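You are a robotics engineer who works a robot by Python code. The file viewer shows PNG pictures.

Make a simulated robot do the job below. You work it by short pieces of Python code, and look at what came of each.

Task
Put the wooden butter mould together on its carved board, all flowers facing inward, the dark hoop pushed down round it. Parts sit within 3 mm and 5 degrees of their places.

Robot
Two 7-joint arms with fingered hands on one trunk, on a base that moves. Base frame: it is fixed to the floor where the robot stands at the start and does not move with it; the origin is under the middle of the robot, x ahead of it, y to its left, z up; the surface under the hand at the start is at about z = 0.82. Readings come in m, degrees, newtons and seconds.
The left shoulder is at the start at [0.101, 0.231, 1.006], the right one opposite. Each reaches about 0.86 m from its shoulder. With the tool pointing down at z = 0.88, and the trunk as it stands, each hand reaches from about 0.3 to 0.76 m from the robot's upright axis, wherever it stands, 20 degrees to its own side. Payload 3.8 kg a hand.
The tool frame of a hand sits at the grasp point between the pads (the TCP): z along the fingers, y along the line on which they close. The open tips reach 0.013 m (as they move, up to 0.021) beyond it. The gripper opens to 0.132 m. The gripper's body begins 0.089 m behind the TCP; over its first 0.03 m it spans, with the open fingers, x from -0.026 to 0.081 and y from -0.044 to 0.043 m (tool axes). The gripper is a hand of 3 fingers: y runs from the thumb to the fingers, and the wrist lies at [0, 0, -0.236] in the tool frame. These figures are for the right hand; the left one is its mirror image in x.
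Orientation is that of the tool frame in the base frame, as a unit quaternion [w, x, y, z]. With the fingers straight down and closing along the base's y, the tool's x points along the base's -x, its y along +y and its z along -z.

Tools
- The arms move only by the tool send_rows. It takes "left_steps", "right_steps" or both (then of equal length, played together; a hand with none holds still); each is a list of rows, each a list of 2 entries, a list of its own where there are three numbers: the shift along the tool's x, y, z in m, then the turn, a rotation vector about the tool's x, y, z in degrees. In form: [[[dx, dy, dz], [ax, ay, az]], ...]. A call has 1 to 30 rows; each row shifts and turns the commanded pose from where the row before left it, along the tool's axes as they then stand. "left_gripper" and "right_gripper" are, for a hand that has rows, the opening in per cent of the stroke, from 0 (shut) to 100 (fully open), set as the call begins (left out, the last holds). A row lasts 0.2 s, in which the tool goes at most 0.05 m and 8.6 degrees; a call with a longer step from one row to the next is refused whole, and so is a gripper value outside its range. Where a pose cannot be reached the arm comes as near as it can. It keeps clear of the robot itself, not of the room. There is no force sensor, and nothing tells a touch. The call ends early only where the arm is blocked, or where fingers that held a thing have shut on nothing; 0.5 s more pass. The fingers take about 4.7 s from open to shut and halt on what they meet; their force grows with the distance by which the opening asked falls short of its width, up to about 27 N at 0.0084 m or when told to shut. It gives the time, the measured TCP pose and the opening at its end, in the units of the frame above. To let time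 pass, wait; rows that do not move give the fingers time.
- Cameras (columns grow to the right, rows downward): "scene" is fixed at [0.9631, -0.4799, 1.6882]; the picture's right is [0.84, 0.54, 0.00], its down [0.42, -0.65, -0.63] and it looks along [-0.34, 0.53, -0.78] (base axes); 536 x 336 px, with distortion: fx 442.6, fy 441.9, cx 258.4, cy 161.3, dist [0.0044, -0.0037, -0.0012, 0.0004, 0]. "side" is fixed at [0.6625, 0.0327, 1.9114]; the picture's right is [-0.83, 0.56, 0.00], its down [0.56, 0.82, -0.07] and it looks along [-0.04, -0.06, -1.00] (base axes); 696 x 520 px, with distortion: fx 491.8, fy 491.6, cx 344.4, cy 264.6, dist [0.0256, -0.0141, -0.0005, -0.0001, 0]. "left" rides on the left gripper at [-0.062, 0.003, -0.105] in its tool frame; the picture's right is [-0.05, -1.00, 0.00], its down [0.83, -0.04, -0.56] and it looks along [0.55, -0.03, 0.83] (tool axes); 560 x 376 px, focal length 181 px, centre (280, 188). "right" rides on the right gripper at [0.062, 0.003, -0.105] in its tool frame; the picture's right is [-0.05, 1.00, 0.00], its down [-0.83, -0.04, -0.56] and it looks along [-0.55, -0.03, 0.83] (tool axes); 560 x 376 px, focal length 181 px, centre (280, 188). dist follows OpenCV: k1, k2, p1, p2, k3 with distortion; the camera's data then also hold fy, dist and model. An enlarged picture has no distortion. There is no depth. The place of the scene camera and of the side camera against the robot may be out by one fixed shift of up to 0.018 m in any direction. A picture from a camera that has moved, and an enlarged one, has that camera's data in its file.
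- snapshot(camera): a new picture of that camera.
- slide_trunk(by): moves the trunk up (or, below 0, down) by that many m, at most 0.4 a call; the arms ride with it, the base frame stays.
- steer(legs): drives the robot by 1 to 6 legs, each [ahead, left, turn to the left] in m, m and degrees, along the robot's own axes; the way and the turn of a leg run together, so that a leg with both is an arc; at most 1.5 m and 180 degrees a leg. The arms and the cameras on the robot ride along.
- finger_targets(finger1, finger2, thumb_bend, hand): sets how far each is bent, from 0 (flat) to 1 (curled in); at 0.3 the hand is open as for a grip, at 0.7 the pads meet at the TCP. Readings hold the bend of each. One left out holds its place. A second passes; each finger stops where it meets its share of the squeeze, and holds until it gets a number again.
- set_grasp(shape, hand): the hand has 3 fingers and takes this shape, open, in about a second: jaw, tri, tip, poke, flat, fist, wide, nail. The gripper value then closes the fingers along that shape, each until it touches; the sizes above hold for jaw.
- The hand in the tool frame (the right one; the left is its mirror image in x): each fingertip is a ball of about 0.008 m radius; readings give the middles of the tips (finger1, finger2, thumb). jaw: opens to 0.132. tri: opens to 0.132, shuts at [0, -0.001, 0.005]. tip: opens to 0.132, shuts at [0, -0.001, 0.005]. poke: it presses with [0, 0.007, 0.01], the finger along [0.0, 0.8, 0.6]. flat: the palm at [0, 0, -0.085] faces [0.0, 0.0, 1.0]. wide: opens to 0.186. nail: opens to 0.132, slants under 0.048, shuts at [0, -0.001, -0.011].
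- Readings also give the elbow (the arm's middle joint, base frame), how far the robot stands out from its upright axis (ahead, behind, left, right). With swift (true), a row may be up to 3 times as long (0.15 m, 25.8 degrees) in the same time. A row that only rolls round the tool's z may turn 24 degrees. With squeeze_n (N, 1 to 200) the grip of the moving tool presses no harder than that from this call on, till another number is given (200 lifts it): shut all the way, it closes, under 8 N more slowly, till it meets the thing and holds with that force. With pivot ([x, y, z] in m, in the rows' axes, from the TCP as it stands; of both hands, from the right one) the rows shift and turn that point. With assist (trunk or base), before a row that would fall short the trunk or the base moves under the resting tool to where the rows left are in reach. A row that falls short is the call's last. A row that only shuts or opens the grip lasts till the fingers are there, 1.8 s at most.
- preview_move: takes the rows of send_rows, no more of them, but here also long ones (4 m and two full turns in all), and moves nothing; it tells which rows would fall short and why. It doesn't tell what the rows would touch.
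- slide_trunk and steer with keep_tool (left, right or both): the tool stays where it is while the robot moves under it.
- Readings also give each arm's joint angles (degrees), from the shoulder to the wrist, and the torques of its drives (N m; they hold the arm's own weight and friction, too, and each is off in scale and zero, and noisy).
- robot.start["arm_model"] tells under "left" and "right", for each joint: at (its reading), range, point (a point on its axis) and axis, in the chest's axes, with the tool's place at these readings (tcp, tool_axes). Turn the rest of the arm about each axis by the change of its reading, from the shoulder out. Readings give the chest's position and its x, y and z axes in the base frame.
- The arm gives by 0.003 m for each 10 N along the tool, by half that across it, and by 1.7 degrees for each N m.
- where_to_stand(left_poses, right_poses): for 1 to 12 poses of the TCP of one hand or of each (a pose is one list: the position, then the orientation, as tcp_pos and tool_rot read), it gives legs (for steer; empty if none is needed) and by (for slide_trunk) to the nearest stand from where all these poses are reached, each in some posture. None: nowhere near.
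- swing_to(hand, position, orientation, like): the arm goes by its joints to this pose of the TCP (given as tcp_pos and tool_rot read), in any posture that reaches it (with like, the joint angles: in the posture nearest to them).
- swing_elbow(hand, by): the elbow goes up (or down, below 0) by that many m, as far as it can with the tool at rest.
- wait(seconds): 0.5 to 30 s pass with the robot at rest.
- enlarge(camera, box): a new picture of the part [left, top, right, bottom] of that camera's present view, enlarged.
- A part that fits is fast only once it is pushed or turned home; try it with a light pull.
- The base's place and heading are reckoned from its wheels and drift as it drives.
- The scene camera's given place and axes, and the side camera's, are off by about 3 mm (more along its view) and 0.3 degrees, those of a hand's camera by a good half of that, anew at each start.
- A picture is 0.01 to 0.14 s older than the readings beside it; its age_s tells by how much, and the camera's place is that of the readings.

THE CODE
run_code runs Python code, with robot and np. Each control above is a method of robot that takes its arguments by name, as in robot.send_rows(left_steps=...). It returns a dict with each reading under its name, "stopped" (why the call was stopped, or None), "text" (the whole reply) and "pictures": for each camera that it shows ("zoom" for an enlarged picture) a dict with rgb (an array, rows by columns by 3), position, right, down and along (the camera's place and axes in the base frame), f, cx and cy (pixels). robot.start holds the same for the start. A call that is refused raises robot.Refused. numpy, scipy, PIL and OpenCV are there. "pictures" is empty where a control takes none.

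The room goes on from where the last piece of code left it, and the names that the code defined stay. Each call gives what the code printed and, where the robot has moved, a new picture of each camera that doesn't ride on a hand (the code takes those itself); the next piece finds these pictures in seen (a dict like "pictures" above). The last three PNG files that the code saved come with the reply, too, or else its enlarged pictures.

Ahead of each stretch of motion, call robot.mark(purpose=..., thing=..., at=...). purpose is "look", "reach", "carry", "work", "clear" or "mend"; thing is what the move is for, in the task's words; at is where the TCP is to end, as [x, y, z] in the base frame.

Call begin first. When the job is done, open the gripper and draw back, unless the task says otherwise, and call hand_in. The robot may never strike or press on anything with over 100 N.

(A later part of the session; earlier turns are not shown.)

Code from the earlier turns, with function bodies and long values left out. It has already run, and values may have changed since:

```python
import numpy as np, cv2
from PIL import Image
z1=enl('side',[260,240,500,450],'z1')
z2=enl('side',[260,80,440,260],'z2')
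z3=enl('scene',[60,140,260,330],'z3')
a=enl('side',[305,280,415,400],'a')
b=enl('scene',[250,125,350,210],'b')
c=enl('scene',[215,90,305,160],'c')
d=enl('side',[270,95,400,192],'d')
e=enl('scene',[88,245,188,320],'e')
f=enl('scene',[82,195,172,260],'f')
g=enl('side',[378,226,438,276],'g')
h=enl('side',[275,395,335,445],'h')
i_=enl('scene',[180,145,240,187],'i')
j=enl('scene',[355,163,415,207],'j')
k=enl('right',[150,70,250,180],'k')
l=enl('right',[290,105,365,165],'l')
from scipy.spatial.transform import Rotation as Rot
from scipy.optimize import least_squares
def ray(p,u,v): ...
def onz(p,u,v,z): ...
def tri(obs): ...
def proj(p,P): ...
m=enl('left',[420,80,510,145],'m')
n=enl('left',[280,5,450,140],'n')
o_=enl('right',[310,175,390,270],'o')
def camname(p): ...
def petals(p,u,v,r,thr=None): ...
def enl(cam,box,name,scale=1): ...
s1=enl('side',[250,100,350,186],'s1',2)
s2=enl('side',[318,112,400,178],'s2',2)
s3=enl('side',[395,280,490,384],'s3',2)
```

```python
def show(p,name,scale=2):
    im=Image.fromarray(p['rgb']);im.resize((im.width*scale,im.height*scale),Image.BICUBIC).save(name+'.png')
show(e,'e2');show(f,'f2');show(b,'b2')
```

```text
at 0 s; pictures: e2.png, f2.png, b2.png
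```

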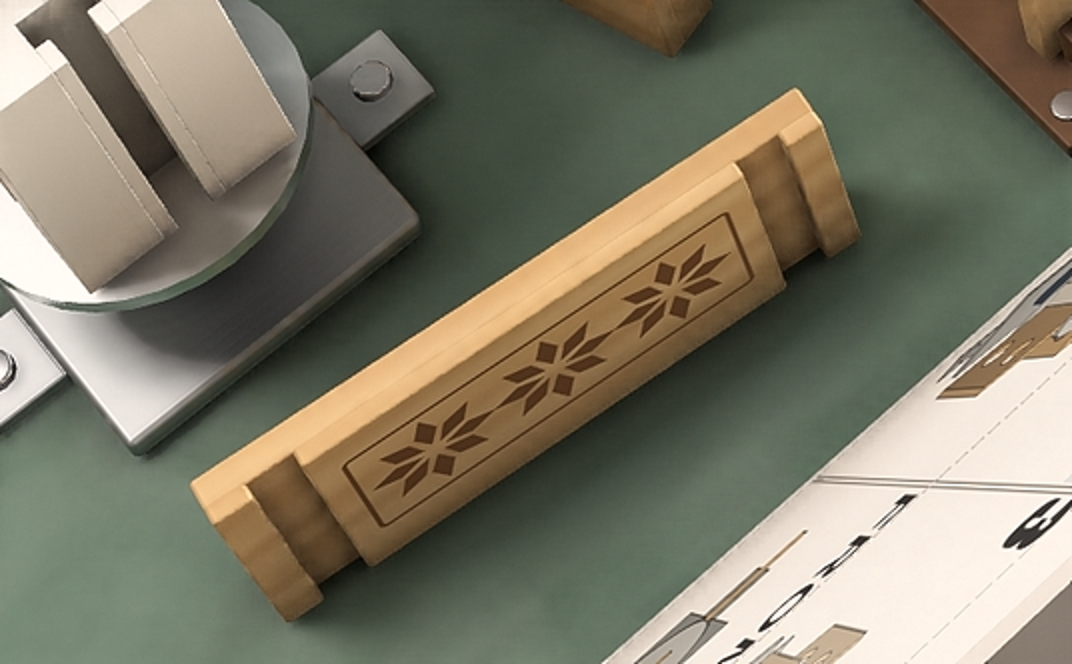

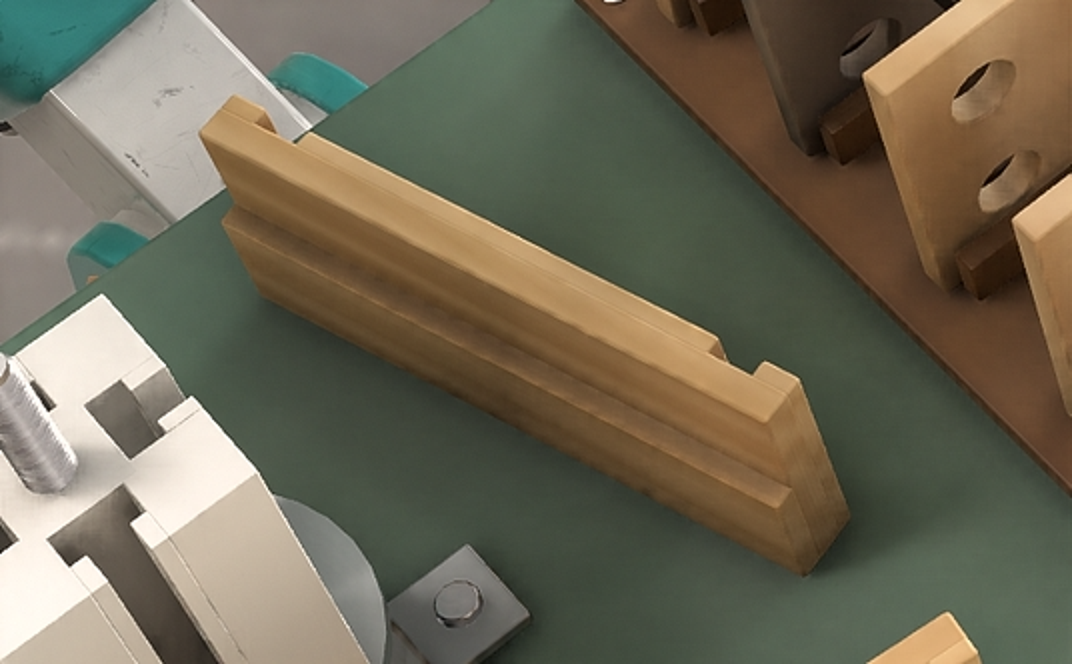

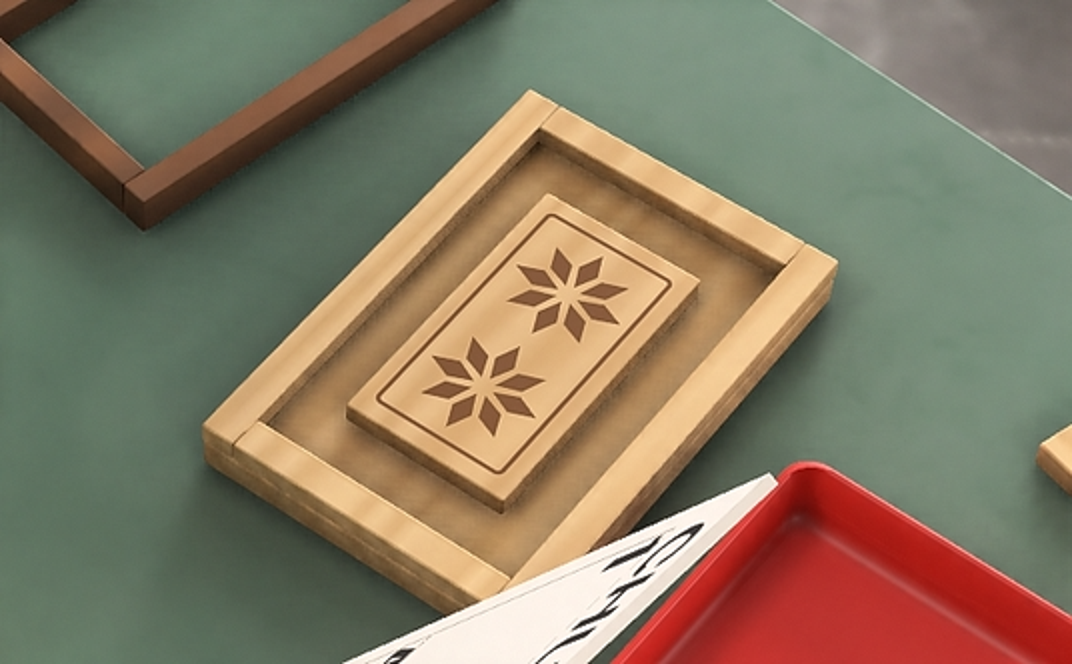

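```python
def Rz(deg): return Rot.from_euler('z',deg,degrees=True).as_matrix()
P0=dict(zt=0.82,
 L=0.16,H=0.06,T=0.012,T2=0.017,Hl=0.03,gd=0.0045,g1=0.057,g2=0.07,fs=0.035,fz=0.033,
 S1x=0.64,S1y=-0.3,S1a=-110,S2x=0.47,S2y=-0.21,S2a=3,
 Bx=0.697,By=0.133,Ba=84,BL=0.18,BW=0.12,BH=0.02,Bl=0.155,Bw=0.095,Bf=0.012,PL=0.11,PW=0.06,PH=0.02,bs=0.023,
 Ox=0.52,Oy=0.22,Oa=73,OL=0.175,OW=0.105,Ol=0.155,Ow=0.085,OH=0.016,
 Ax=0.502,Ay=0.03,Aa=78,Ex=0.888,Ey=0.204,Ea=-23,EL=0.068,EW=0.06,ET=0.01)
for cn in ('side','scene','left','right'):
    for q in range(6): P0[f'{cn}{q}']=0.
for q in range(3): P0[f'sh{q}']=0.
def campose(p,V):
    cn=p['cam']; t=np.array([V[f'{cn}{q}'] for q in range(3)]); r=np.array([V[f'{cn}{q}'] for q in range(3,6)])
    Rm=np.stack([p['right'],p['down'],p['along']],1)
    U,_,Vt=np.linalg.svd(Rm);Rm=U@Vt
    pos=np.array(p['position'])+Rm@t
    if cn in('side','scene'): pos=pos+np.array([V['sh0'],V['sh1'],V['sh2']])
    Rm=Rm@Rot.from_rotvec(np.radians(r)).as_matrix()
    return pos,Rm
def cor(p,V):
    pos,Rm=campose(p,V);q=dict(p);q.update(position=pos,right=Rm[:,0],down=Rm[:,1],along=Rm[:,2]);return q
def W(obj,pt,V):
    return np.array([V[obj+'x'],V[obj+'y'],V['zt']])+np.array(pt)@Rz(V[obj+'a']).T
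OBS=[]
def add(p,obj,sc,lst,sig=0.4):
    for ex,u,v in lst: OBS.append((p,obj,compile(ex,'x','eval'),(u+0.5)/sc-0.5-0.5/sc,(v+0.5)/sc-0.5-0.5/sc,sig,ex))
add(s1,'S1',2,[('L/2,0,H',458,87),('L/2,-T,H',521,71),('g2,0,H',469,134),('g2,-gd,H',492,129),('g1,0,H',486,199),('g1,-gd,H',508,193),('-g1,0,H',640,779),('-g1,-gd,H',663,773),('-g2,0,H',657,842),('-g2,-gd,H',680,836),('-L/2,0,H',670,889),('-L/2,-T,H',733,872),('-L/2,0,0',702,970),('-L/2,-T2,0',787,947),('-L/2,-T2,Hl',775,905),('L/2,-T2,Hl',567,125)])
add(e,'S1',2,[('L/2,-T,H',190,485),('L/2,0,H',213,523),('L/2,0,0',288,622),('g2,0,H',252,499),('g2,0,0',324,598),('g1,0,H',302,467),('g1,0,0',371,567),('-g1,0,H',742,175),('-g1,0,0',787,287),('-g2,0,H',788,144),('-g2,0,0',829,257),('-L/2,0,H',822,122),('-L/2,-T,H',797,87),('-L/2,0,0',861,236),('fs,0,fz',437,449),('0,0,fz',555,369),('-fs,0,fz',673,290)])
add(s2,'S2',2,[('L/2,-T,H',233,787),('L/2,0,H',285,852),('L/2,0,0',297,961),('g2,0,H',336,812),('g2,0,0',345,922),('g1,0,H',405,757),('g1,0,0',410,872),('g1,-gd,H',387,735),('-g1,0,H',1024,263),('-g1,0,0',996,404),('-g2,0,H',1092,208),('-g2,0,0',1061,353),('-L/2,0,H',1143,170),('-L/2,0,0',1108,315),('-L/2,-T,H',1090,105),('L/2,-T2,Hl',217,812),('L/2,-T2,0',222,868)])
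add(f,'S2',2,[('-L/2,-T,H',198,132),('-L/2,0,H',235,94),('L/2,-T,H',767,423),('L/2,0,H',801,380),('L/2,0,0',850,519),('L/2,-T2,0',805,577),('L/2,-T2,Hl',781,508),('-L/2,-T2,Hl',221,222),('-L/2,-T2,0',260,295)])
add(k,'S2',1,[('-L/2,-T,H',170,50),('-L/2,0,0',248,38),('L/2,-T,H',291,343),('L/2,0,H',309,340),('L/2,0,0',339,297),('-fs,0,fz',258,139),('0,0,fz',280,198),('fs,0,fz',299,250)],0.6)
add(a,'B',1,[('-BL/2,-BW/2,BH',158,164),('-BL/2,BW/2,BH',366,51),('BL/2,BW/2,BH',536,362),('BL/2,-BW/2,BH',327,478),('-Bl/2,-Bw/2,BH',191,175),('-Bl/2,Bw/2,BH',357,84),('Bl/2,Bw/2,BH',503,350),('Bl/2,-Bw/2,BH',337,443),('-PL/2,-PW/2,PH',243,197),('-PL/2,PW/2,PH',346,140),('PL/2,PW/2,PH',451,331),('PL/2,-PW/2,PH',348,388)])
add(b,'B',2,[('-BL/2,BW/2,BH',202,425),('BL/2,BW/2,BH',530,88),('BL/2,-BW/2,BH',838,261),('-BL/2,BW/2,0',206,462),('BL/2,-BW/2,0',830,300),('-Bl/2,Bw/2,BH',259,421),('Bl/2,Bw/2,BH',540,127),('Bl/2,-Bw/2,BH',787,265),('-Bl/2,-Bw/2,BH',511,579),('-PL/2,PW/2,PH',347,405),('PL/2,PW/2,PH',548,193),('PL/2,-PW/2,PH',700,280),('-PL/2,-PW/2,PH',502,501),('-PL/2,-PW/2,Bf',502,514),('Bl/2,Bw/2,Bf',539,144)])
add(o_,'B',1,[('-BL/2,BW/2,BH',197,66),('-BL/2,BW/2,0',192,50),('-BL/2,-BW/2,BH',165,206),('-PL/2,PW/2,PH',243,107),('-PL/2,-PW/2,PH',223,176),('-Bl/2,Bw/2,BH',214,83),('-Bl/2,-Bw/2,BH',186,194)],0.7)
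add(s3,'O',2,[('-OL/2,-OW/2,OH',342,205),('-OL/2,OW/2,OH',803,63),('OL/2,OW/2,OH',1047,815),('OL/2,-OW/2,OH',585,961),('-Ol/2,-Ow/2,OH',402,233),('-Ol/2,Ow/2,OH',772,118),('Ol/2,Ow/2,OH',990,786),('Ol/2,-Ow/2,OH',616,905)])
add(c,'O',1,[('-OL/2,OW/2,OH',99,180),('OL/2,OW/2,OH',331,42),('OL/2,-OW/2,OH',450,139),('-OL/2,-OW/2,OH',218,289),('-OL/2,-OW/2,0',219,306),('OL/2,-OW/2,0',448,157),('-OL/2,OW/2,0',102,199)])
add(n,'O',1,[('OL/2,-OW/2,OH',177,26),('-OL/2,-OW/2,OH',468,179),('-OL/2,OW/2,OH',339,365),('OL/2,OW/2,OH',88,263)],3)
FL=[(g,'A','0,0,ET',330.49,251.06),(i_,'A','0,0,ET',256.85,161.5),(l,'A','0,0,ET',256.88,210.35),(m,'A','0,0,ET',275.37,210.05),(h,'E','0,0,ET',339.42,255.53),(j,'E','0,0,ET',257.3,166.06),(a,'B','-bs,0,PH',323.41,222.07),(a,'B','bs,0,PH',367.9,303.71),(b,'B','-bs,0,PH',241.23,192.77),(b,'B','bs,0,PH',283.48,146.96),(o_,'B','-bs,0,PH',278.7,144.74),(o_,'B','bs,0,PH',347.63,147.34)]
for p,ob,ex,u,v in FL: add(p,ob,1,[(ex,u+0.5,v+0.5)],0.15)
add(g,'A',1,[('-EL/2,-EW/2,ET',140,157),('-EL/2,EW/2,ET',404,56),('EL/2,EW/2,ET',519,349),('EL/2,-EW/2,ET',254,451)])
add(i_,'A',1,[('-EL/2,EW/2,ET',116,168),('EL/2,EW/2,ET',277,55),('EL/2,-EW/2,ET',401,159),('-EL/2,-EW/2,ET',239,278),('-EL/2,-EW/2,0',241,294),('EL/2,-EW/2,0',401,176)])
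add(h,'E',1,[('EL/2,-EW/2,ET',154,145),('-EL/2,-EW/2,ET',470,76),('-EL/2,EW/2,ET',529,364),('EL/2,EW/2,ET',212,433)])
add(j,'E',1,[('-EL/2,-EW/2,ET',116,143),('-EL/2,EW/2,ET',249,57),('EL/2,EW/2,ET',400,193),('EL/2,-EW/2,ET',266,285),('EL/2,-EW/2,0',261,300),('-EL/2,-EW/2,0',111,159)])
def priors(V):
    r=[]
    for cn in ('side','scene'):
        r+=[V[cn+'0']/0.002,V[cn+'1']/0.002,V[cn+'2']/0.004]+[V[f'{cn}{q}']/0.2 for q in (3,4,5)]
    for cn in ('left','right'):
        r+=[V[cn+'0']/0.0013,V[cn+'1']/0.0013,V[cn+'2']/0.002]+[V[f'{cn}{q}']/0.13 for q in (3,4,5)]
    r+=[V[f'sh{q}']/0.01 for q in range(3)]+[(V['zt']-0.82)/0.005]
    return r
names=list(P0)
def res(x):
    V=dict(zip(names,x));r=[];cache={}
    for p,obj,ex,u,v,sig,_ in OBS:
        if id(p) not in cache: cache[id(p)]=cor(p,V)
        q=cache[id(p)];X=W(obj,eval(ex,{},V),V)
        dist=(X-q['position'])@q['along']
        r+=list((proj(q,X)[0]-[u,v])*dist/q['f']*1000/sig)
    return np.array(r+priors(V))
sol=least_squares(res,[P0[k_] for k_ in names],loss='soft_l1',f_scale=1.5,x_scale='jac')
V=dict(zip(names,sol.x))
cov=np.linalg.inv(sol.jac.T@sol.jac)
for k_,s_ in zip(names,np.sqrt(np.diag(cov))): print(f'{k_}={V[k_]:.4f}±{s_:.4f}',end='; ')
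r=res(sol.x)
print()
for q,ob in enumerate(OBS):
    if np.hypot(*r[2*q:2*q+2])>2.5: print(ob[0]['cam'],ob[1],ob[-1],r[2*q:2*q+2])
```

```text
zt=0.8220±0.0018; L=0.1491±0.0007; H=0.0589±0.0004; T=0.0113±0.0002; T2=0.0165±0.0002; Hl=0.0305±0.0005; gd=0.0039±0.0002; g1=0.0540±0.0003; g2=0.0658±0.0003; fs=0.0300±0.0003; fz=0.0309±0.0005; S1x=0.5812±0.0014; S1y=-0.3024±0.0020; S1a=-109.3489±0.1243; S2x=0.4613±0.0013; S2y=-0.2100±0.0017; S2a=4.5614±0.1219; Bx=0.6978±0.0016; By=0.1336±0.0014; Ba=84.2933±0.1165; BL=0.1757±0.0008; BW=0.1187±0.0006; BH=0.0192±0.0004; Bl=0.1513±0.0007; Bw=0.0945±0.0005; Bf=0.0117±0.0006; PL=0.1080±0.0006; PW=0.0585±0.0004; PH=0.0197±0.0003; bs=0.0230±0.0001; Ox=0.5387±0.0013; Oy=0.2173±0.0015; Oa=72.8737±0.1280; OL=0.1705±0.0008; OW=0.1044±0.0006; Ol=0.1512±0.0008; Ow=0.0848±0.0006; OH=0.0148±0.0005; Ax=0.5017±0.0012; Ay=0.0298±0.0013; Aa=76.6842±0.2212; Ex=0.8903±0.0022; Ey=0.2052±0.0016; Ea=-22.2616±0.2142; EL=0.0665±0.0004; EW=0.0597±0.0003; ET=0.0094±0.0003; side0=0.0004±0.0018; side1=0.0003±0.0017; side2=0.0039±0.0034; side3=-0.0818±0.0799; side4=-0.0792±0.0998; side5=0.0596±0.1023; scene0=0.0003±0.0016; scene1=-0.0002±0.0018; scene2=-0.0044±0.0034; scene3=-0.2399±0.0675; scene4=-0.0664±0.0863; scene5=0.2113±0.0839; left0=0.0004±0.0012; left1=0.0002±0.0012; left2=0.0001±0.0015; left3=-0.0072±0.1247; left4=-0.0001±0.1184; left5=0.0326±0.1227; right0=0.0003±0.0012; right1=-0.0001±0.0011; right2=0.0004±0.0015; right3=0.0587±0.0993; right4=-0.0164±0.0968; right5=-0.1155±0.1031; sh0=0.0081±0.0027; sh1=0.0057±0.0026; sh2=-0.0009±0.0036; 
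scene O OL/2,OW/2,OH [-4.2806  0.8201]
at 0 s; pictures: none, as the robot has not moved
```

```python
t1=enl('scene',[80,10,200,135],'t1',2)
t2=enl('side',[480,320,650,460],'t2',2)
t3=enl('side',[380,70,560,250],'t3',2)
SC=dict(robot.start['pictures']['scene'],cam='scene');SD=dict(robot.start['pictures']['side'],cam='side')
sc=cor(SC,V);sd=cor(SD,V)
zt=V['zt']
print('table',onz(sd,498,376,zt),onz(sd,345,0,zt),onz(sd,265,470,zt))
print('card top',tri([(sd,231,312),(sc,331,186)]))
print('card bottom',onz(sd,322,283,zt),onz(sd,252,108,zt),onz(sc,330,270,zt))
print('tray',[onz(sd,u,v,zt+0.03) for u,v in [(297,316),(324,365),(260,398),(236,347)]])
print('feet',onz(sd,470,225,0.02))
```

```text
table [0.4929 0.3669 0.822 ] [ 0.2891 -0.5189  0.822 ] [1.0207 0.2468 0.822 ]
card top (array([ 0.8408, -0.0474,  1.088 ]), [0.82, 0.82])
card bottom [ 0.6948 -0.0158  0.822 ] [ 0.6032 -0.4304  0.822 ] [ 0.8796 -0.0543  0.822 ]
tray [array([0.7777, 0.0139, 0.852 ]), array([0.7883, 0.1319, 0.852 ]), array([0.9381, 0.1124, 0.852 ]), array([ 0.9211, -0.005 ,  0.852 ])]
feet [0.1159 0.0814 0.02  ]
at 0 s; pictures: t1.png, t2.png, t3.png
```

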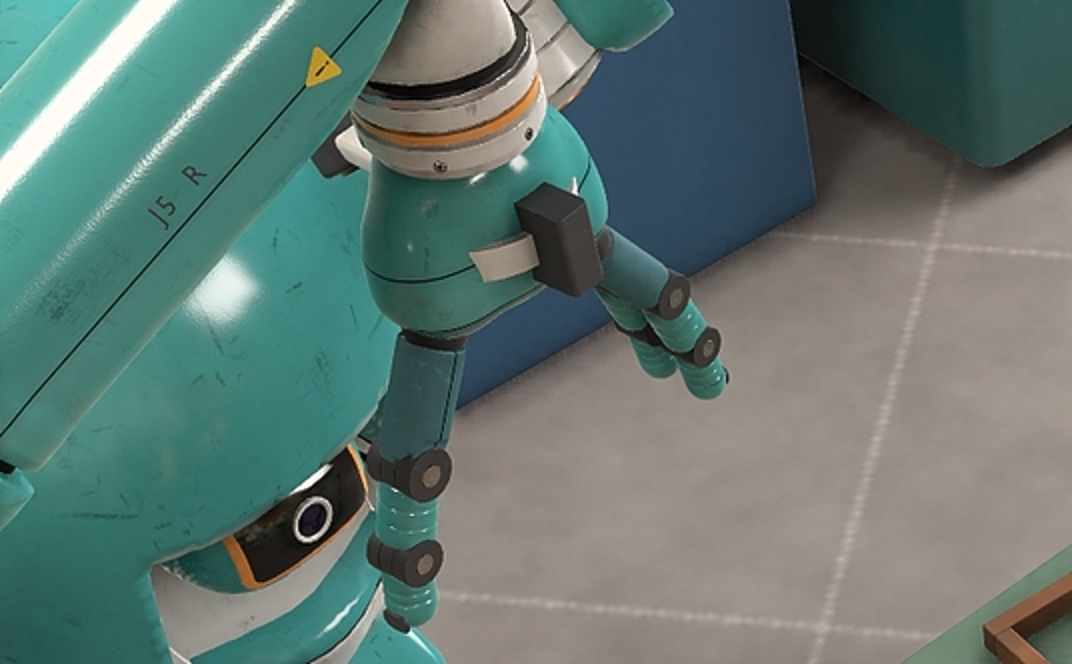

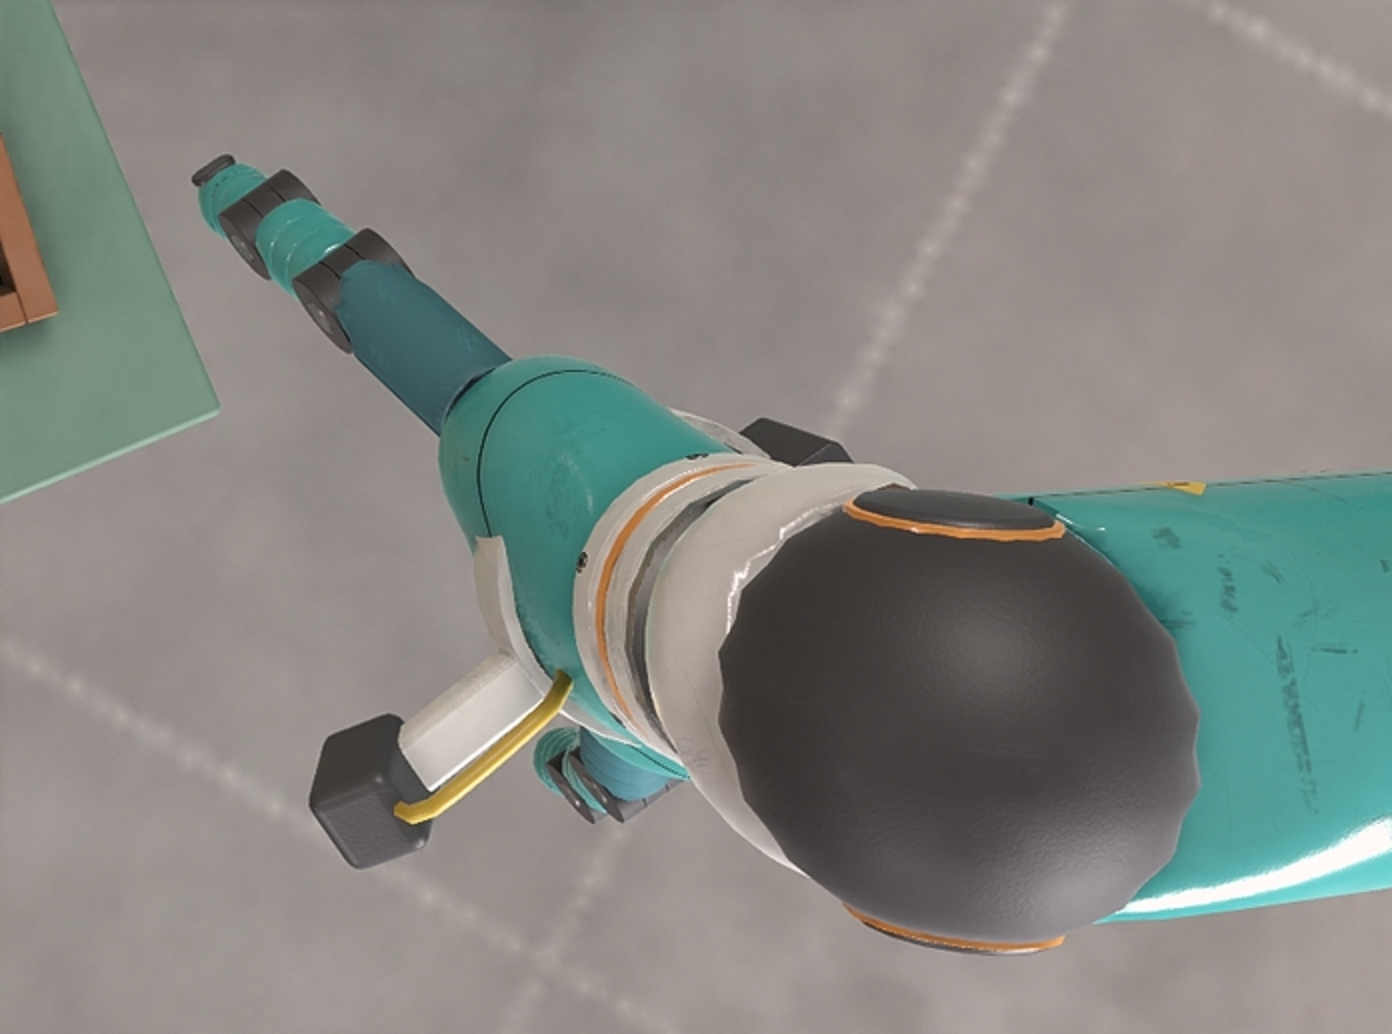

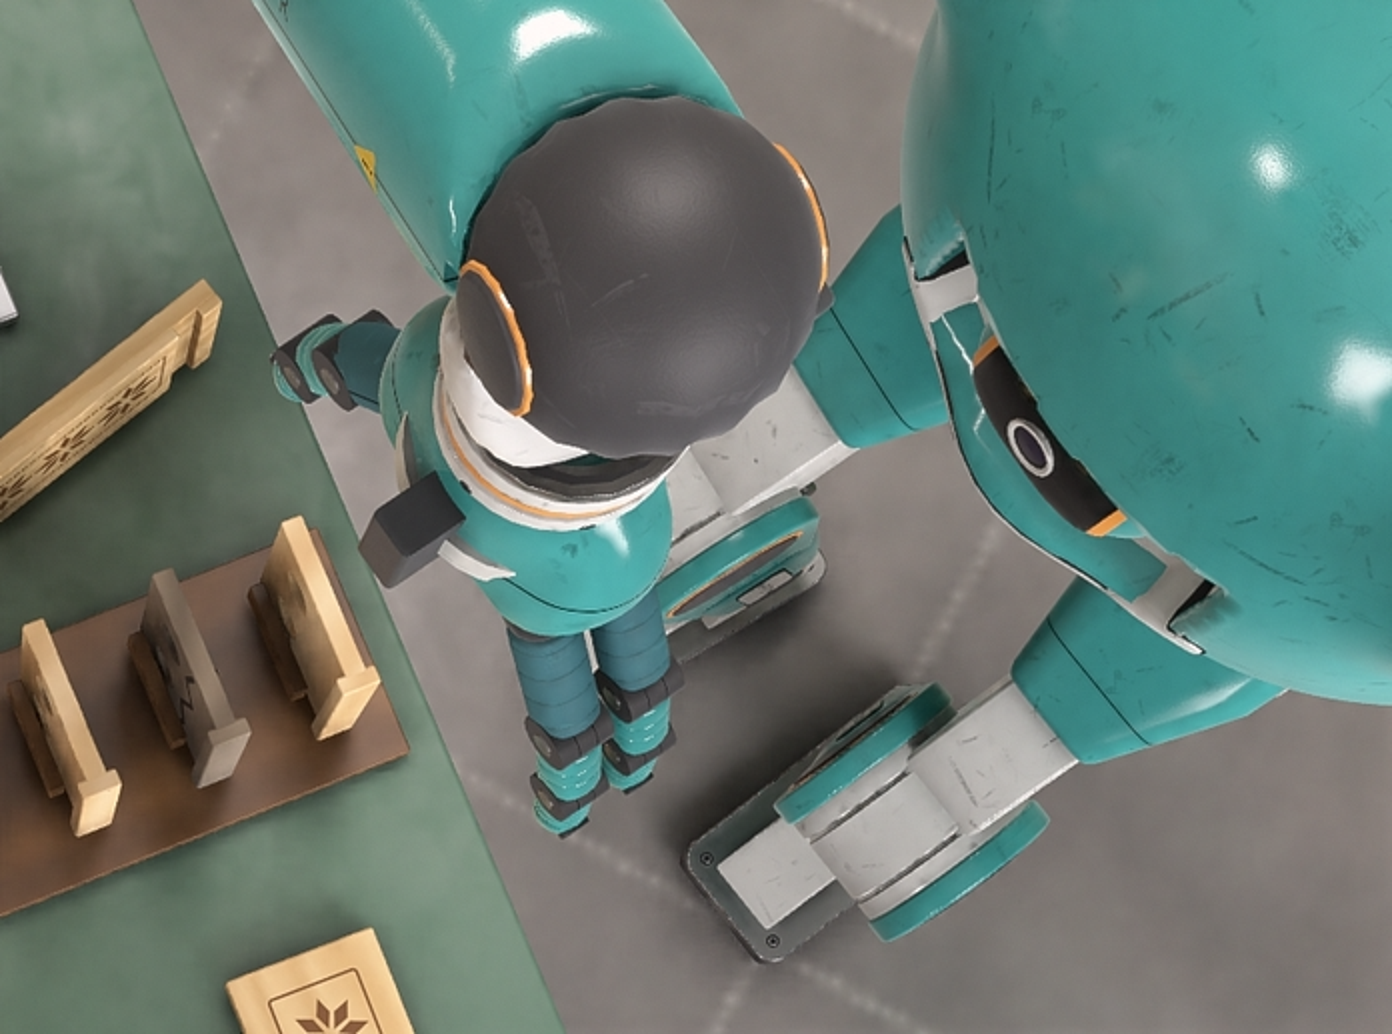

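```python
AM=robot.start['arm_model']
def q2R(q): return Rot.from_quat([q[1],q[2],q[3],q[0]]).as_matrix()
def R2q(R):
    q=Rot.from_matrix(R).as_quat();return [float(q[3]),float(q[0]),float(q[1]),float(q[2])]
RD=np.diag([-1.,1,-1])
def down(yaw): return Rz(yaw)@RD
def chest(st): return np.array(st['chest position']),np.array(st['chest axes']).T
def fk(hand,q,ch):
    M=AM[hand];R=np.eye(3);t=np.zeros(3);pts=[]
    for ii in range(7):
        ax=np.array(M['axis'][ii]);ax/=np.linalg.norm(ax);pt=np.array(M['point'][ii])
        pts.append(R@pt+t)
        Ri=Rot.from_rotvec(ax*np.radians(q[ii]-M['at'][ii])).as_matrix()
        t=R@(pt-Ri@pt)+t;R=R@Ri
    p=R@np.array(M['tcp'])+t;Rt=R@np.array(M['tool_axes']).T
    cp,cR=ch
    return cp+cR@p,cR@Rt,np.array(pts)@cR.T+cp
st=robot.start
for hd in('left','right'): print(fk(hd,st[hd+'_joint angles'],chest(st)))
def ik(hand,p,R,ch,q0,w=2e-5):
    rg=np.array(AM[hand]['range']);q0=np.clip(q0,rg[:,0]+0.01,rg[:,1]-0.01)
    def r(q):
        pp,RR,_=fk(hand,q,ch)
        return np.r_[pp-p,0.2*Rot.from_matrix(R.T@RR).as_rotvec(),w*(q-q0)]
    s=least_squares(r,q0,bounds=(rg[:,0],rg[:,1]),max_nfev=60)
    return s.x,np.linalg.norm(s.fun[:6])
def pose(p,R): return [float(x) for x in p]+R2q(R)
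print(robot.where_to_stand(left_poses=[pose([0.89,0.205,0.835],down(70)),pose([0.54,0.217,0.84],down(73)),pose([0.70,0.134,0.88],down(84)),pose([0.5,0.03,0.835],down(-13))],
   right_poses=[pose([0.58,-0.30,0.87],down(70)),pose([0.46,-0.21,0.87],down(4)),pose([0.735,0.13,0.89],down(84)),pose([0.705,0.195,0.95],down(-6))]))
print(robot.where_to_stand(left_poses=[pose([0.89,0.205,0.835],down(70))]))
```

```text
(array([0.492 , 0.3407, 1.046 ]), array([[-1.0001, -0.0004, -0.001 ],
       [-0.0004,  1.    , -0.    ],
       [ 0.001 , -0.0001, -1.0001]]), array([[0.0731, 0.1741, 0.9803],
       [0.1009, 0.2317, 1.0062],
       [0.1434, 0.3099, 1.0442],
       [0.2632, 0.4752, 1.1448],
       [0.3445, 0.449 , 1.1964],
       [0.4922, 0.3407, 1.2823],
       [0.4921, 0.3407, 1.2274]]))
(array([ 0.4351, -0.0572,  1.0932]), array([[-1.0001, -0.0008, -0.0011],
       [-0.0009,  1.    , -0.0001],
       [ 0.0011, -0.0001, -1.0001]]), array([[ 0.0731, -0.1737,  0.9803],
       [ 0.101 , -0.2313,  1.0062],
       [ 0.1767, -0.2627,  1.0574],
       [ 0.3572, -0.3089,  1.1884],
       [ 0.3976, -0.2364,  1.2435],
       [ 0.4354, -0.0572,  1.3296],
       [ 0.4353, -0.0571,  1.2747]]))
{'stopped': None, 'text': 'legs: [[0.225, 0.15, 0.0], [0.0, 0.0, -15.0]]\nby: 0.0', 'legs': [[0.225, 0.15, 0.0], [0.0, 0.0, -15.0]], 'by': 0.0, 'pictures': {}}
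{'stopped': None, 'text': 'legs: [[0.225, 0.0, 0.0], [0.0, 0.0, -30.0]]\nby: 0.0', 'legs': [[0.225, 0.0, 0.0], [0.0, 0.0, -30.0]], 'by': 0.0, 'pictures': {}}
at 0 s; pictures: scene, side
```

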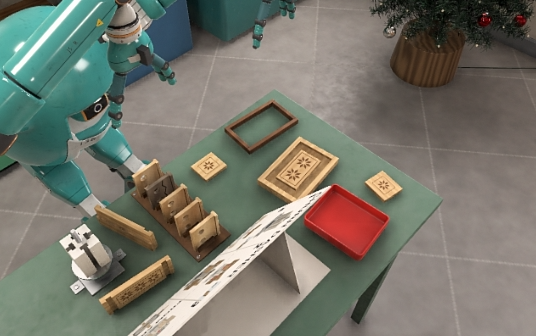

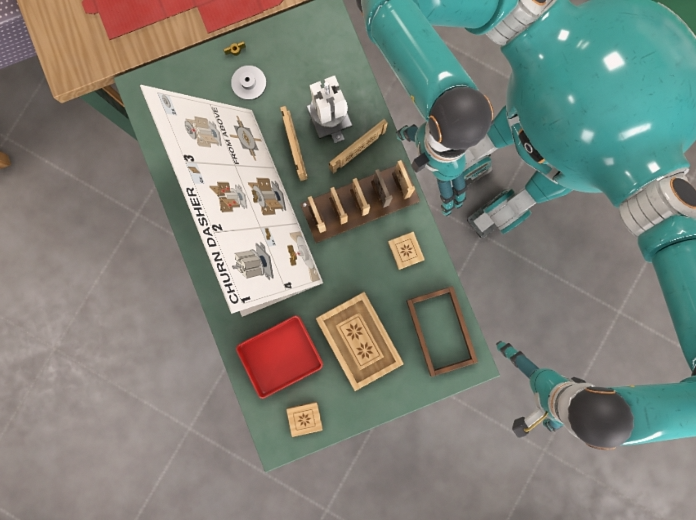

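```python
EX,EY,EZ=np.eye(3)
def boxedges(lo,hi,which='all'):
    lo=np.array(lo,float);hi=np.array(hi,float);E=[]
    for ax in range(3):
        o1,o2=[q for q in range(3) if q!=ax]
        for s1_ in(0,1):
            for s2_ in(0,1):
                A_=lo.copy();B_=lo.copy();B_[ax]=hi[ax]
                A_[o1]=B_[o1]=(lo,hi)[s1_][o1];A_[o2]=B_[o2]=(lo,hi)[s2_][o2]
                E.append((A_,B_,np.eye(3)[o1]*(2*s1_-1),np.eye(3)[o2]*(2*s2_-1)))
    return E
def prism(poly,z0,z1,top=True,bot=True,vert=True,inner=False):
    E=[];N=len(poly);poly=np.array(poly,float);ns=[]
    for q in range(N):
        dd=poly[(q+1)%N]-poly[q];nn=np.array([dd[1],-dd[0],0])/np.hypot(*dd);ns.append(-nn if inner else nn)
    for q in range(N):
        A_,B_=poly[q],poly[(q+1)%N]
        if top:E.append((np.r_[A_,z1],np.r_[B_,z1],ns[q],EZ))
        if bot:E.append((np.r_[A_,z0],np.r_[B_,z0],ns[q],-EZ))
        if vert and not inner and np.cross(ns[q-1],ns[q])[2]>0:E.append((np.r_[A_,z0],np.r_[A_,z1],ns[q-1],ns[q]))
    return E
def rect(l_,w_): return [(-l_/2,-w_/2),(l_/2,-w_/2),(l_/2,w_/2),(-l_/2,w_/2)]
Z3=np.zeros(3)
def flower(c,u,v,R_,V):
    E=[]
    for q in range(8):
        an=q*np.pi/4;d1=u*np.cos(an)+v*np.sin(an);d2=-u*np.sin(an)+v*np.cos(an)
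        P=[c+R_*V['p0']*d1,c+R_*(V['p1']*d1+V['pw']*d2),c+R_*d1,c+R_*(V['p1']*d1-V['pw']*d2)]
        E+=[(P[w],P[(w+1)%4],Z3,Z3) for w in range(4)]
    return E
KIND={'S1':'S','S2':'S','A':'P','E':'P','B':'B','O':'O'}
def model(kind,V):
    G=V
    if kind=='S':
        L,H,T,T2,Hl,gd,g1,g2=[V[q] for q in 'L H T T2 Hl gd g1 g2'.split()]
        fr=[(L/2,0),(g2,0),(g2,-gd),(g1,-gd),(g1,0),(-g1,0),(-g1,-gd),(-g2,-gd),(-g2,0),(-L/2,0)]
        E=prism([(-L/2,-T),(L/2,-T)]+fr,Hl,H,bot=False)+prism([(-L/2,-T2),(L/2,-T2)]+fr,0,Hl,top=False)
        E+=[(np.array([-L/2,-T2,Hl]),np.array([L/2,-T2,Hl]),-EY,EZ)]
        for s in(-1,0,1):E+=flower(np.array([s*V['fs'],0.0001,V['fz']]),EX,EZ,V['RS'],V)
        Bx=[([-L/2,-T,0],[L/2,-gd,H]),([-L/2,-T2,0],[L/2,-gd,Hl]),([-g1,-T,0],[g1,0,H]),([g2,-T,0],[L/2,0,H]),([-L/2,-T,0],[-g2,0,H])]
    if kind=='P':
        E=prism(rect(V['EL'],V['EW']),0,V['ET'])+flower(np.array([0,0,V['ET']+0.0001]),EX,EY,V['RP'],V)
        Bx=[([-V['EL']/2,-V['EW']/2,0],[V['EL']/2,V['EW']/2,V['ET']])]
    def ring(L,W_,l_,w_,z0,z1): return [([-L/2,-W_/2,z0],[L/2,-w_/2,z1]),([-L/2,w_/2,z0],[L/2,W_/2,z1]),([-L/2,-W_/2,z0],[-l_/2,W_/2,z1]),([l_/2,-W_/2,z0],[L/2,W_/2,z1])]
    if kind=='B':
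        E=prism(rect(V['BL'],V['BW']),0,V['BH'])+prism(rect(V['Bl'],V['Bw']),V['Bf'],V['BH'],bot=False,inner=True)+prism(rect(V['PL'],V['PW']),V['Bf'],V['PH'],bot=False)
        for s in(-1,1):E+=flower(np.array([s*V['bs'],0,V['PH']+0.0001]),EX,EY,V['RB'],V)
        Bx=ring(V['BL'],V['BW'],V['Bl'],V['Bw'],0,V['BH'])+[([-V['BL']/2,-V['BW']/2,0],[V['BL']/2,V['BW']/2,V['Bf']]),([-V['PL']/2,-V['PW']/2,0],[V['PL']/2,V['PW']/2,V['PH']])]
    if kind=='O':
        E=prism(rect(V['OL'],V['OW']),0,V['OH'])+prism(rect(V['Ol'],V['Ow']),0,V['OH'],inner=True)
        Bx=ring(V['OL'],V['OW'],V['Ol'],V['Ow'],0,V['OH'])
    return np.array(E),np.array(Bx)
def opose(ob,V):
    # full pose: (x,y,zt+z), yaw a, tilt b,c about world x,y; R0 is an optional base orientation
    R=Rot.from_rotvec(np.radians([V.get(ob+'b',0),V.get(ob+'c',0),0])).as_matrix()@Rz(V[ob+'a'])@R0.get(ob,np.eye(3))
    return np.array([V[ob+'x'],V[ob+'y'],V['zt']+V.get(ob+'z',0)]),R
R0={}
def occluded(C,X,V,objs,shrink=0.0004):
    occ=np.zeros(len(X),bool)
    for ob in objs:
        t,R=opose(ob,V);_,Bx=model(KIND[ob],V)
        c=(C-t)@R;D=(X-t)@R-c;D[np.abs(D)<1e-12]=1e-12
        for lo,hi in Bx:
            t1=(lo+shrink-c)/D;t2=(hi-shrink-c)/D
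            tn=np.minimum(t1,t2).max(1);tf=np.maximum(t1,t2).min(1)
            occ|=(tn<tf)&(tn<1)&(tf>0)
    return occ
def edgepts(E,idx,tt,c,rb):
    A_,B_,n1,n2=[E[idx,q] for q in range(4)]
    X=A_+(B_-A_)*tt[:,None];vw=c-X
    d1=(vw*n1).sum(1);d2=(vw*n2).sum(1);sil=d1*d2<0
    nn=np.where(sil[:,None],(np.abs(d2)[:,None]*n1+np.abs(d1)[:,None]*n2)/(np.hypot(d1,d2)[:,None]+1e-12),(n1+n2)/np.sqrt(2))
    return X+rb*(nn-n1-n2),sil
from scipy.ndimage import map_coordinates,gaussian_filter
def match(p,ob,V,rng_mm,objs,step=0.002,ming=3.0):
    q=cor(p,V);t,R=opose(ob,V);E,_=model(KIND[ob],V)
    idx=[];tt=[]
    for w,ed in enumerate(E):
        ln=np.linalg.norm(ed[1]-ed[0])
        if not ed[2].any(): ts=[0.5]
        else:
            nn=max(1,int((ln-0.002)/step));ts=(0.001+(np.arange(nn)+0.5)*(ln-0.002)/nn)/ln
        idx+=[w]*len(ts);tt+=list(ts)
    idx=np.array(idx);tt=np.array(tt);c=(q['position']-t)@R
    X0,_=edgepts(E,idx,tt,c,0);X,sil=edgepts(E,idx,tt,c,V['rb'])
    tex=~E[idx,2].any(1)
    front=tex|(((c-X0)*E[idx,2]).sum(1)>0)|(((c-X0)*E[idx,3]).sum(1)>0)
    Xw=X@R.T+t;dirw=(E[idx,1]-E[idx,0])@R.T;dirw/=np.linalg.norm(dirw,axis=1)[:,None]
    dep=(Xw-q['position'])@q['along']
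    uv=proj(q,Xw);tg=proj(q,Xw+dirw*1e-4)-uv;tl=np.linalg.norm(tg,axis=1);tg/=tl[:,None]+1e-12;nr=np.stack([-tg[:,1],tg[:,0]],1)
    Hh,Ww=p['rgb'].shape[:2]
    ok=front&(dep>0.02)&(uv[:,0]>4)&(uv[:,0]<Ww-5)&(uv[:,1]>4)&(uv[:,1]<Hh-5)&~occluded(q['position'],X0@R.T+t,V,objs)&(tl*dep/q['f']>0.25e-4)
    if p.get('mask') is not None:
        ok&=~p['mask'][np.clip(uv[:,1].astype(int),0,Hh-1),np.clip(uv[:,0].astype(int),0,Ww-1)]
    if ok.sum()<3: return None
    idx,tt,uv,nr,dep,sil,tex=idx[ok],tt[ok],uv[ok],nr[ok],dep[ok],sil[ok],tex[ok]
    if 'sm' not in p: p['sm']=gaussian_filter(p['rgb'].astype(float),(0.8,0.8,0))
    mmpp=dep/q['f']*1000;rp=max(2.5,rng_mm/np.median(mmpp));ss=np.arange(-rp-0.5,rp+0.51,0.25)
    PP=uv[:,None,:]+ss[None,:,None]*nr[:,None,:]
    prof=np.stack([map_coordinates(p['sm'][:,:,ch],[PP[...,1],PP[...,0]],order=1,mode='nearest') for ch in range(3)],-1)
    gm=np.linalg.norm(prof[:,4:]-prof[:,:-4],axis=2);sm=ss[2:-2]
    gm=gaussian_filter(gm,(0,1.5))
    bi=(gm*np.exp(-0.5*(sm/rp)**2)).argmax(1)
    for _ in range(4):
        ar=np.arange(len(bi));l_=gm[ar,np.maximum(bi-1,0)];r_=gm[ar,np.minimum(bi+1,len(sm)-1)];c_=gm[ar,bi]
        bi=np.where((r_>c_)&(r_>=l_),bi+1,np.where(l_>c_,bi-1,bi))
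    gv=gm[np.arange(len(bi)),bi];ok=(bi>0)&(bi<len(sm)-1)&(gv>ming)
    wt=np.clip(gv/20,0.2,1)*np.where(tex,1.0,np.where(sil,1,0.5))
    return dict(p=p,ob=ob,idx=idx[ok],tt=tt[ok],uv=(uv+sm[bi][:,None]*nr)[ok],nr=nr[ok],w=(wt*mmpp)[ok]/p.get('sig',0.15),mmpp=mmpp[ok])
def mres(M,V,cache):
    kd=KIND[M['ob']]
    if kd not in cache: cache[kd]=model(kd,V)[0]
    q=cor(M['p'],V);t,R=opose(M['ob'],V)
    X,_=edgepts(cache[kd],M['idx'],M['tt'],(q['position']-t)@R,V['rb'])
    return ((proj(q,X@R.T+t)-M['uv'])*M['nr']).sum(1)
SHAPE='L H T T2 Hl gd g1 g2 fs fz RS RP RB p0 p1 pw EL EW ET BL BW BH Bl Bw Bf PL PW PH bs OL OW Ol Ow OH'.split()
def fit(pairs,V,free,objs,rngs=(1.5,0.8,0.6),prior=None,verbose=True):
    V=dict(V)
    for nme in free: V.setdefault(nme,0.)
    for rg in rngs:
        Ms=[match(p,ob,V,rg,objs) for p,ob in pairs];Ms=[M for M in Ms if M is not None and len(M['idx'])]
        store={}
        def rr(x):
            U=dict(V);U.update(zip(free,x));key=tuple(U[s] for s in SHAPE)
            if key not in store:
                if len(store)>80: store.clear()
                store[key]={}
            r=np.concatenate([mres(M,U,store[key])*M['w'] for M in Ms])
            r=np.sign(r)*np.sqrt(2*np.log1p(r*r/2))*0.4
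            return np.r_[r,prior(U) if prior else []]
        s=least_squares(rr,[V[q] for q in free],x_scale='jac',max_nfev=25,ftol=1e-5)
        V.update(zip(free,s.x))
    if verbose:
        print('  '.join(f"{M['p']['cam']}/{M['ob']}:n{len(M['idx'])} med{np.median(np.abs(mres(M,V,{})*M['mmpp'])):.2f}" for M in Ms))
    sg=np.sqrt(np.diag(np.linalg.pinv(s.jac.T@s.jac)))
    return V,dict(zip(free,sg))
def overlay(p,V,objs,name,scale=2,occ=None):
    q=cor(p,V);im=cv2.resize(p['rgb'],None,fx=scale,fy=scale,interpolation=cv2.INTER_CUBIC).copy()
    for ob in objs:
        t,R=opose(ob,V);E,_=model(KIND[ob],V);X=[]
        for ed in E:
            nn=max(2,int(np.linalg.norm(ed[1]-ed[0])/0.0012));X.append(ed[0]+(ed[1]-ed[0])*np.linspace(0,1,nn)[:,None])
        X=np.concatenate(X)@R.T+t;X=X[~occluded(q['position'],X,V,occ or objs)&((X-q['position'])@q['along']>0.02)]
        col={'S':(255,0,0),'P':(0,0,255),'B':(0,255,255),'O':(255,255,0)}[KIND[ob]]
        for u,v in (proj(q,X)+0.5)*scale-0.5:
            if abs(u)<5000 and abs(v)<5000: cv2.circle(im,(int(round(u*8)),int(round(v*8))),6,col,-1,cv2.LINE_AA,3)
    Image.fromarray(im).save(name+'.png')
V.update(RP=0.0157,RS=0.0145,RB=0.0195,p0=0.16,p1=0.6,pw=0.19,rb=0.0006)
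ALL=['S1','S2','A','E','B','O']
overlay(g,V,['A'],'ov1',1);overlay(e,V,['S1'],'ov2');overlay(a,V,['B'],'ov3')
```

```text
at 0 s; pictures: ov1.png, ov2.png, ov3.png
```

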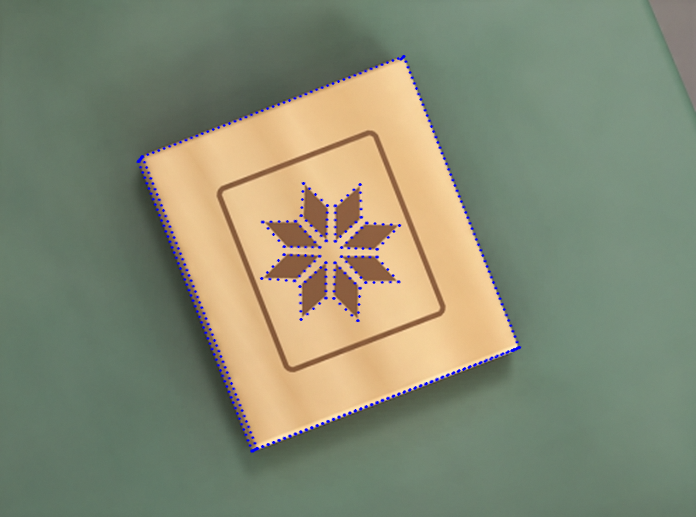

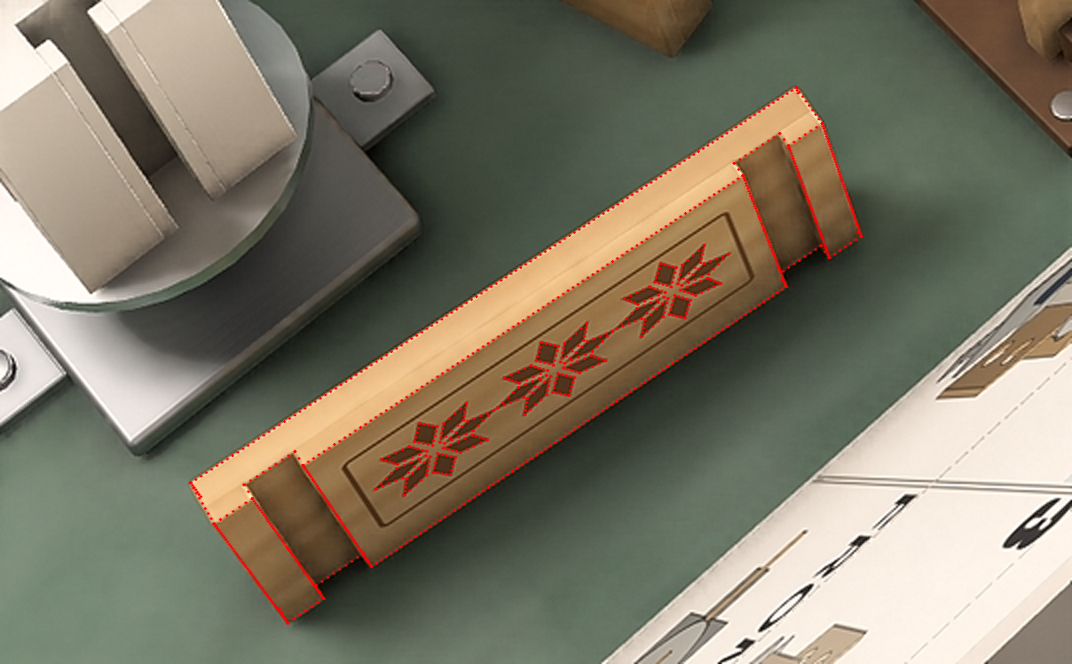

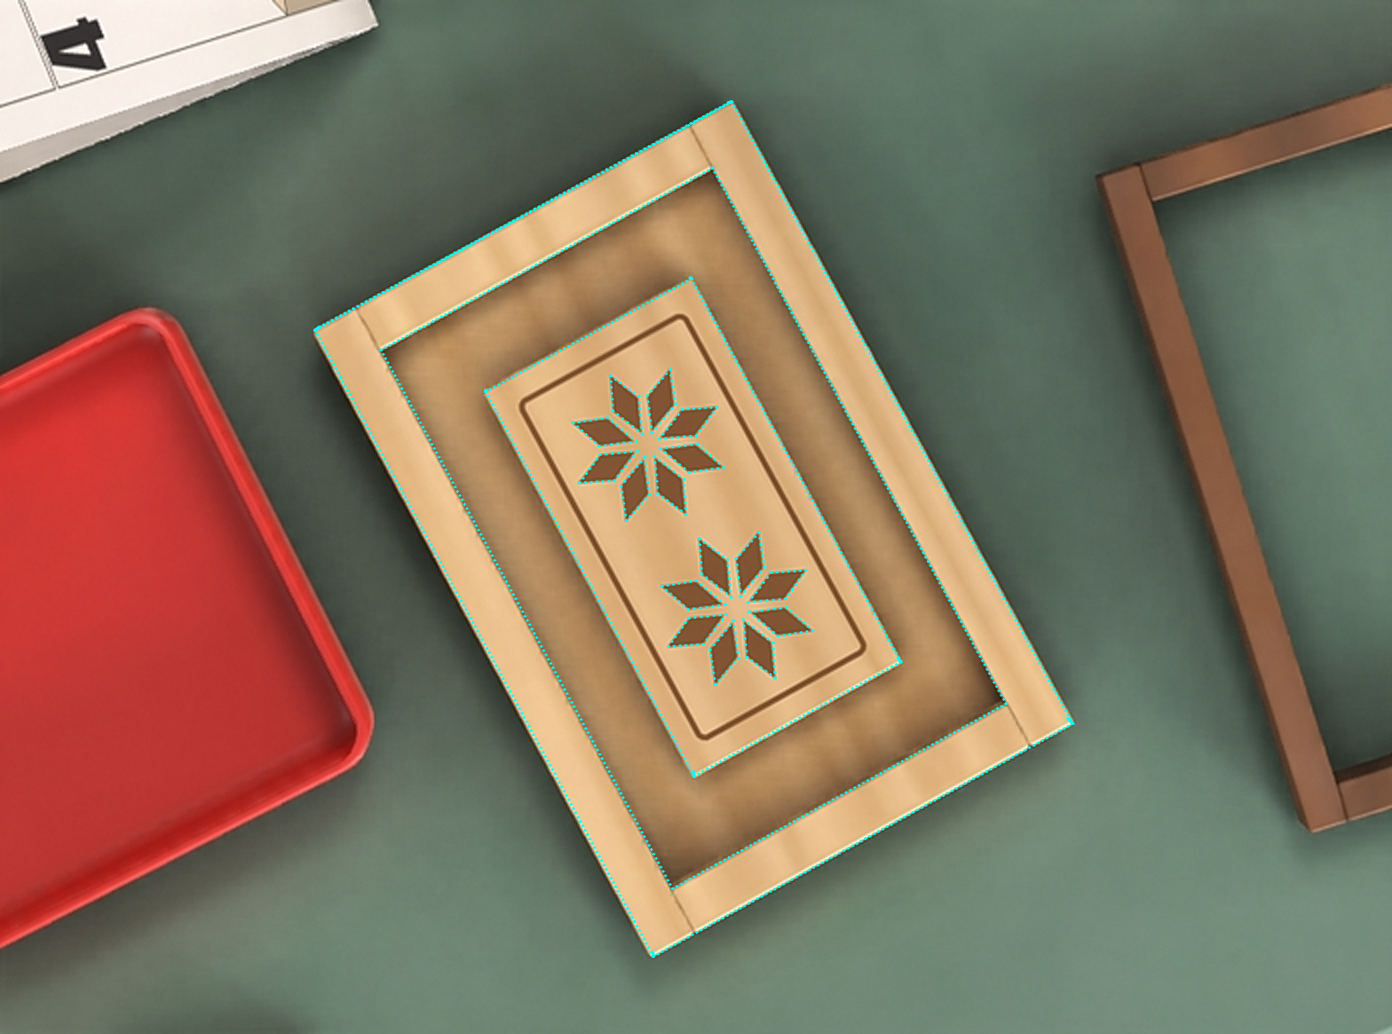

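```python
import time
def look(cam,P,half,name=None,Vv=None,scale=1):
    # enlarge round world point(s) P, margin half (m)
    base=robot.snapshot(camera=cam)['pictures'][cam] if cam in('left','right') else robot.start['pictures'][cam]
    base=dict(base,cam=cam);q=cor(base,Vv or V);P=np.atleast_2d(P)
    uv=proj(q,P);dep=((P-q['position'])@q['along']).mean();r=half*q['f']/dep
    Hh,Ww=base['rgb'].shape[:2]
    box=[int(max(0,uv[:,0].min()-r)),int(max(0,uv[:,1].min()-r)),int(min(Ww,uv[:,0].max()+r+1)),int(min(Hh,uv[:,1].max()+r+1))]
    p=robot.enlarge(camera=cam,box=box)['pictures']['zoom'];p['cam']=cam
    if name: show(p,name,scale)
    return p
ex=[]
for ob in('B','O','S1','S2'):
    for s in(-1,1):
        for cam in('side','scene'):
            if ob=='B' and cam=='scene' and s==-1: continue
            ex.append((look(cam,W(ob,[s*0.045,0,0.03 if ob[0]=='S' else 0.015],V),0.055),ob))
pairs0=[(a,'B'),(b,'B'),(o_,'B'),(s3,'O'),(c,'O'),(n,'O'),(s1,'S1'),(e,'S1'),(s2,'S2'),(f,'S2'),(k,'S2'),(g,'A'),(i_,'A'),(l,'A'),(m,'A'),(h,'E'),(j,'E'),(o_,'E')]+ex
free=[q for q in V]
t0=time.time()
V1,sg=fit(pairs0,V,free,ALL,rngs=(1.0,0.7),prior=priors)
print(time.time()-t0)
for k_ in free: print(f'{k_}={V1[k_]:.4f}±{sg[k_]:.4f}',end='; ')
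overlay(ex[0][0],V1,['B'],'ov1');overlay(s1,V1,['S1'],'ov2');overlay(n,V1,['O'],'ov3')
```

```text
Traceback (most recent call last):
  File "code16", line 22, in <module>
    V1,sg=fit(pairs0,V,free,ALL,rngs=(1.0,0.7),prior=priors)
          ~~~^^^^^^^^^^^^^^^^^^^^^^^^^^^^^^^^^^^^^^^^^^^^^^^
  File "code15", line 122, in fit
    Ms=[match(p,ob,V,rg,objs) for p,ob in pairs];Ms=[M for M in Ms if M is not None and len(M['idx'])]
        ~~~~~^^^^^^^^^^^^^^^^
  File "code15", line 83, in match
    nn=max(1,int((ln-0.002)/step));ts=(0.001+(np.arange(nn)+0.5)*(ln-0.002)/nn)/ln
                                              ~~~~~~~~~^^^^
numpy._core._exceptions._ArrayMemoryError: Unable to allocate 12.0 GiB for an array with shape (1610323413,) and data type int64
at 0 s; pictures: 043_zoom.png, 044_zoom.png, 045_zoom.png
```

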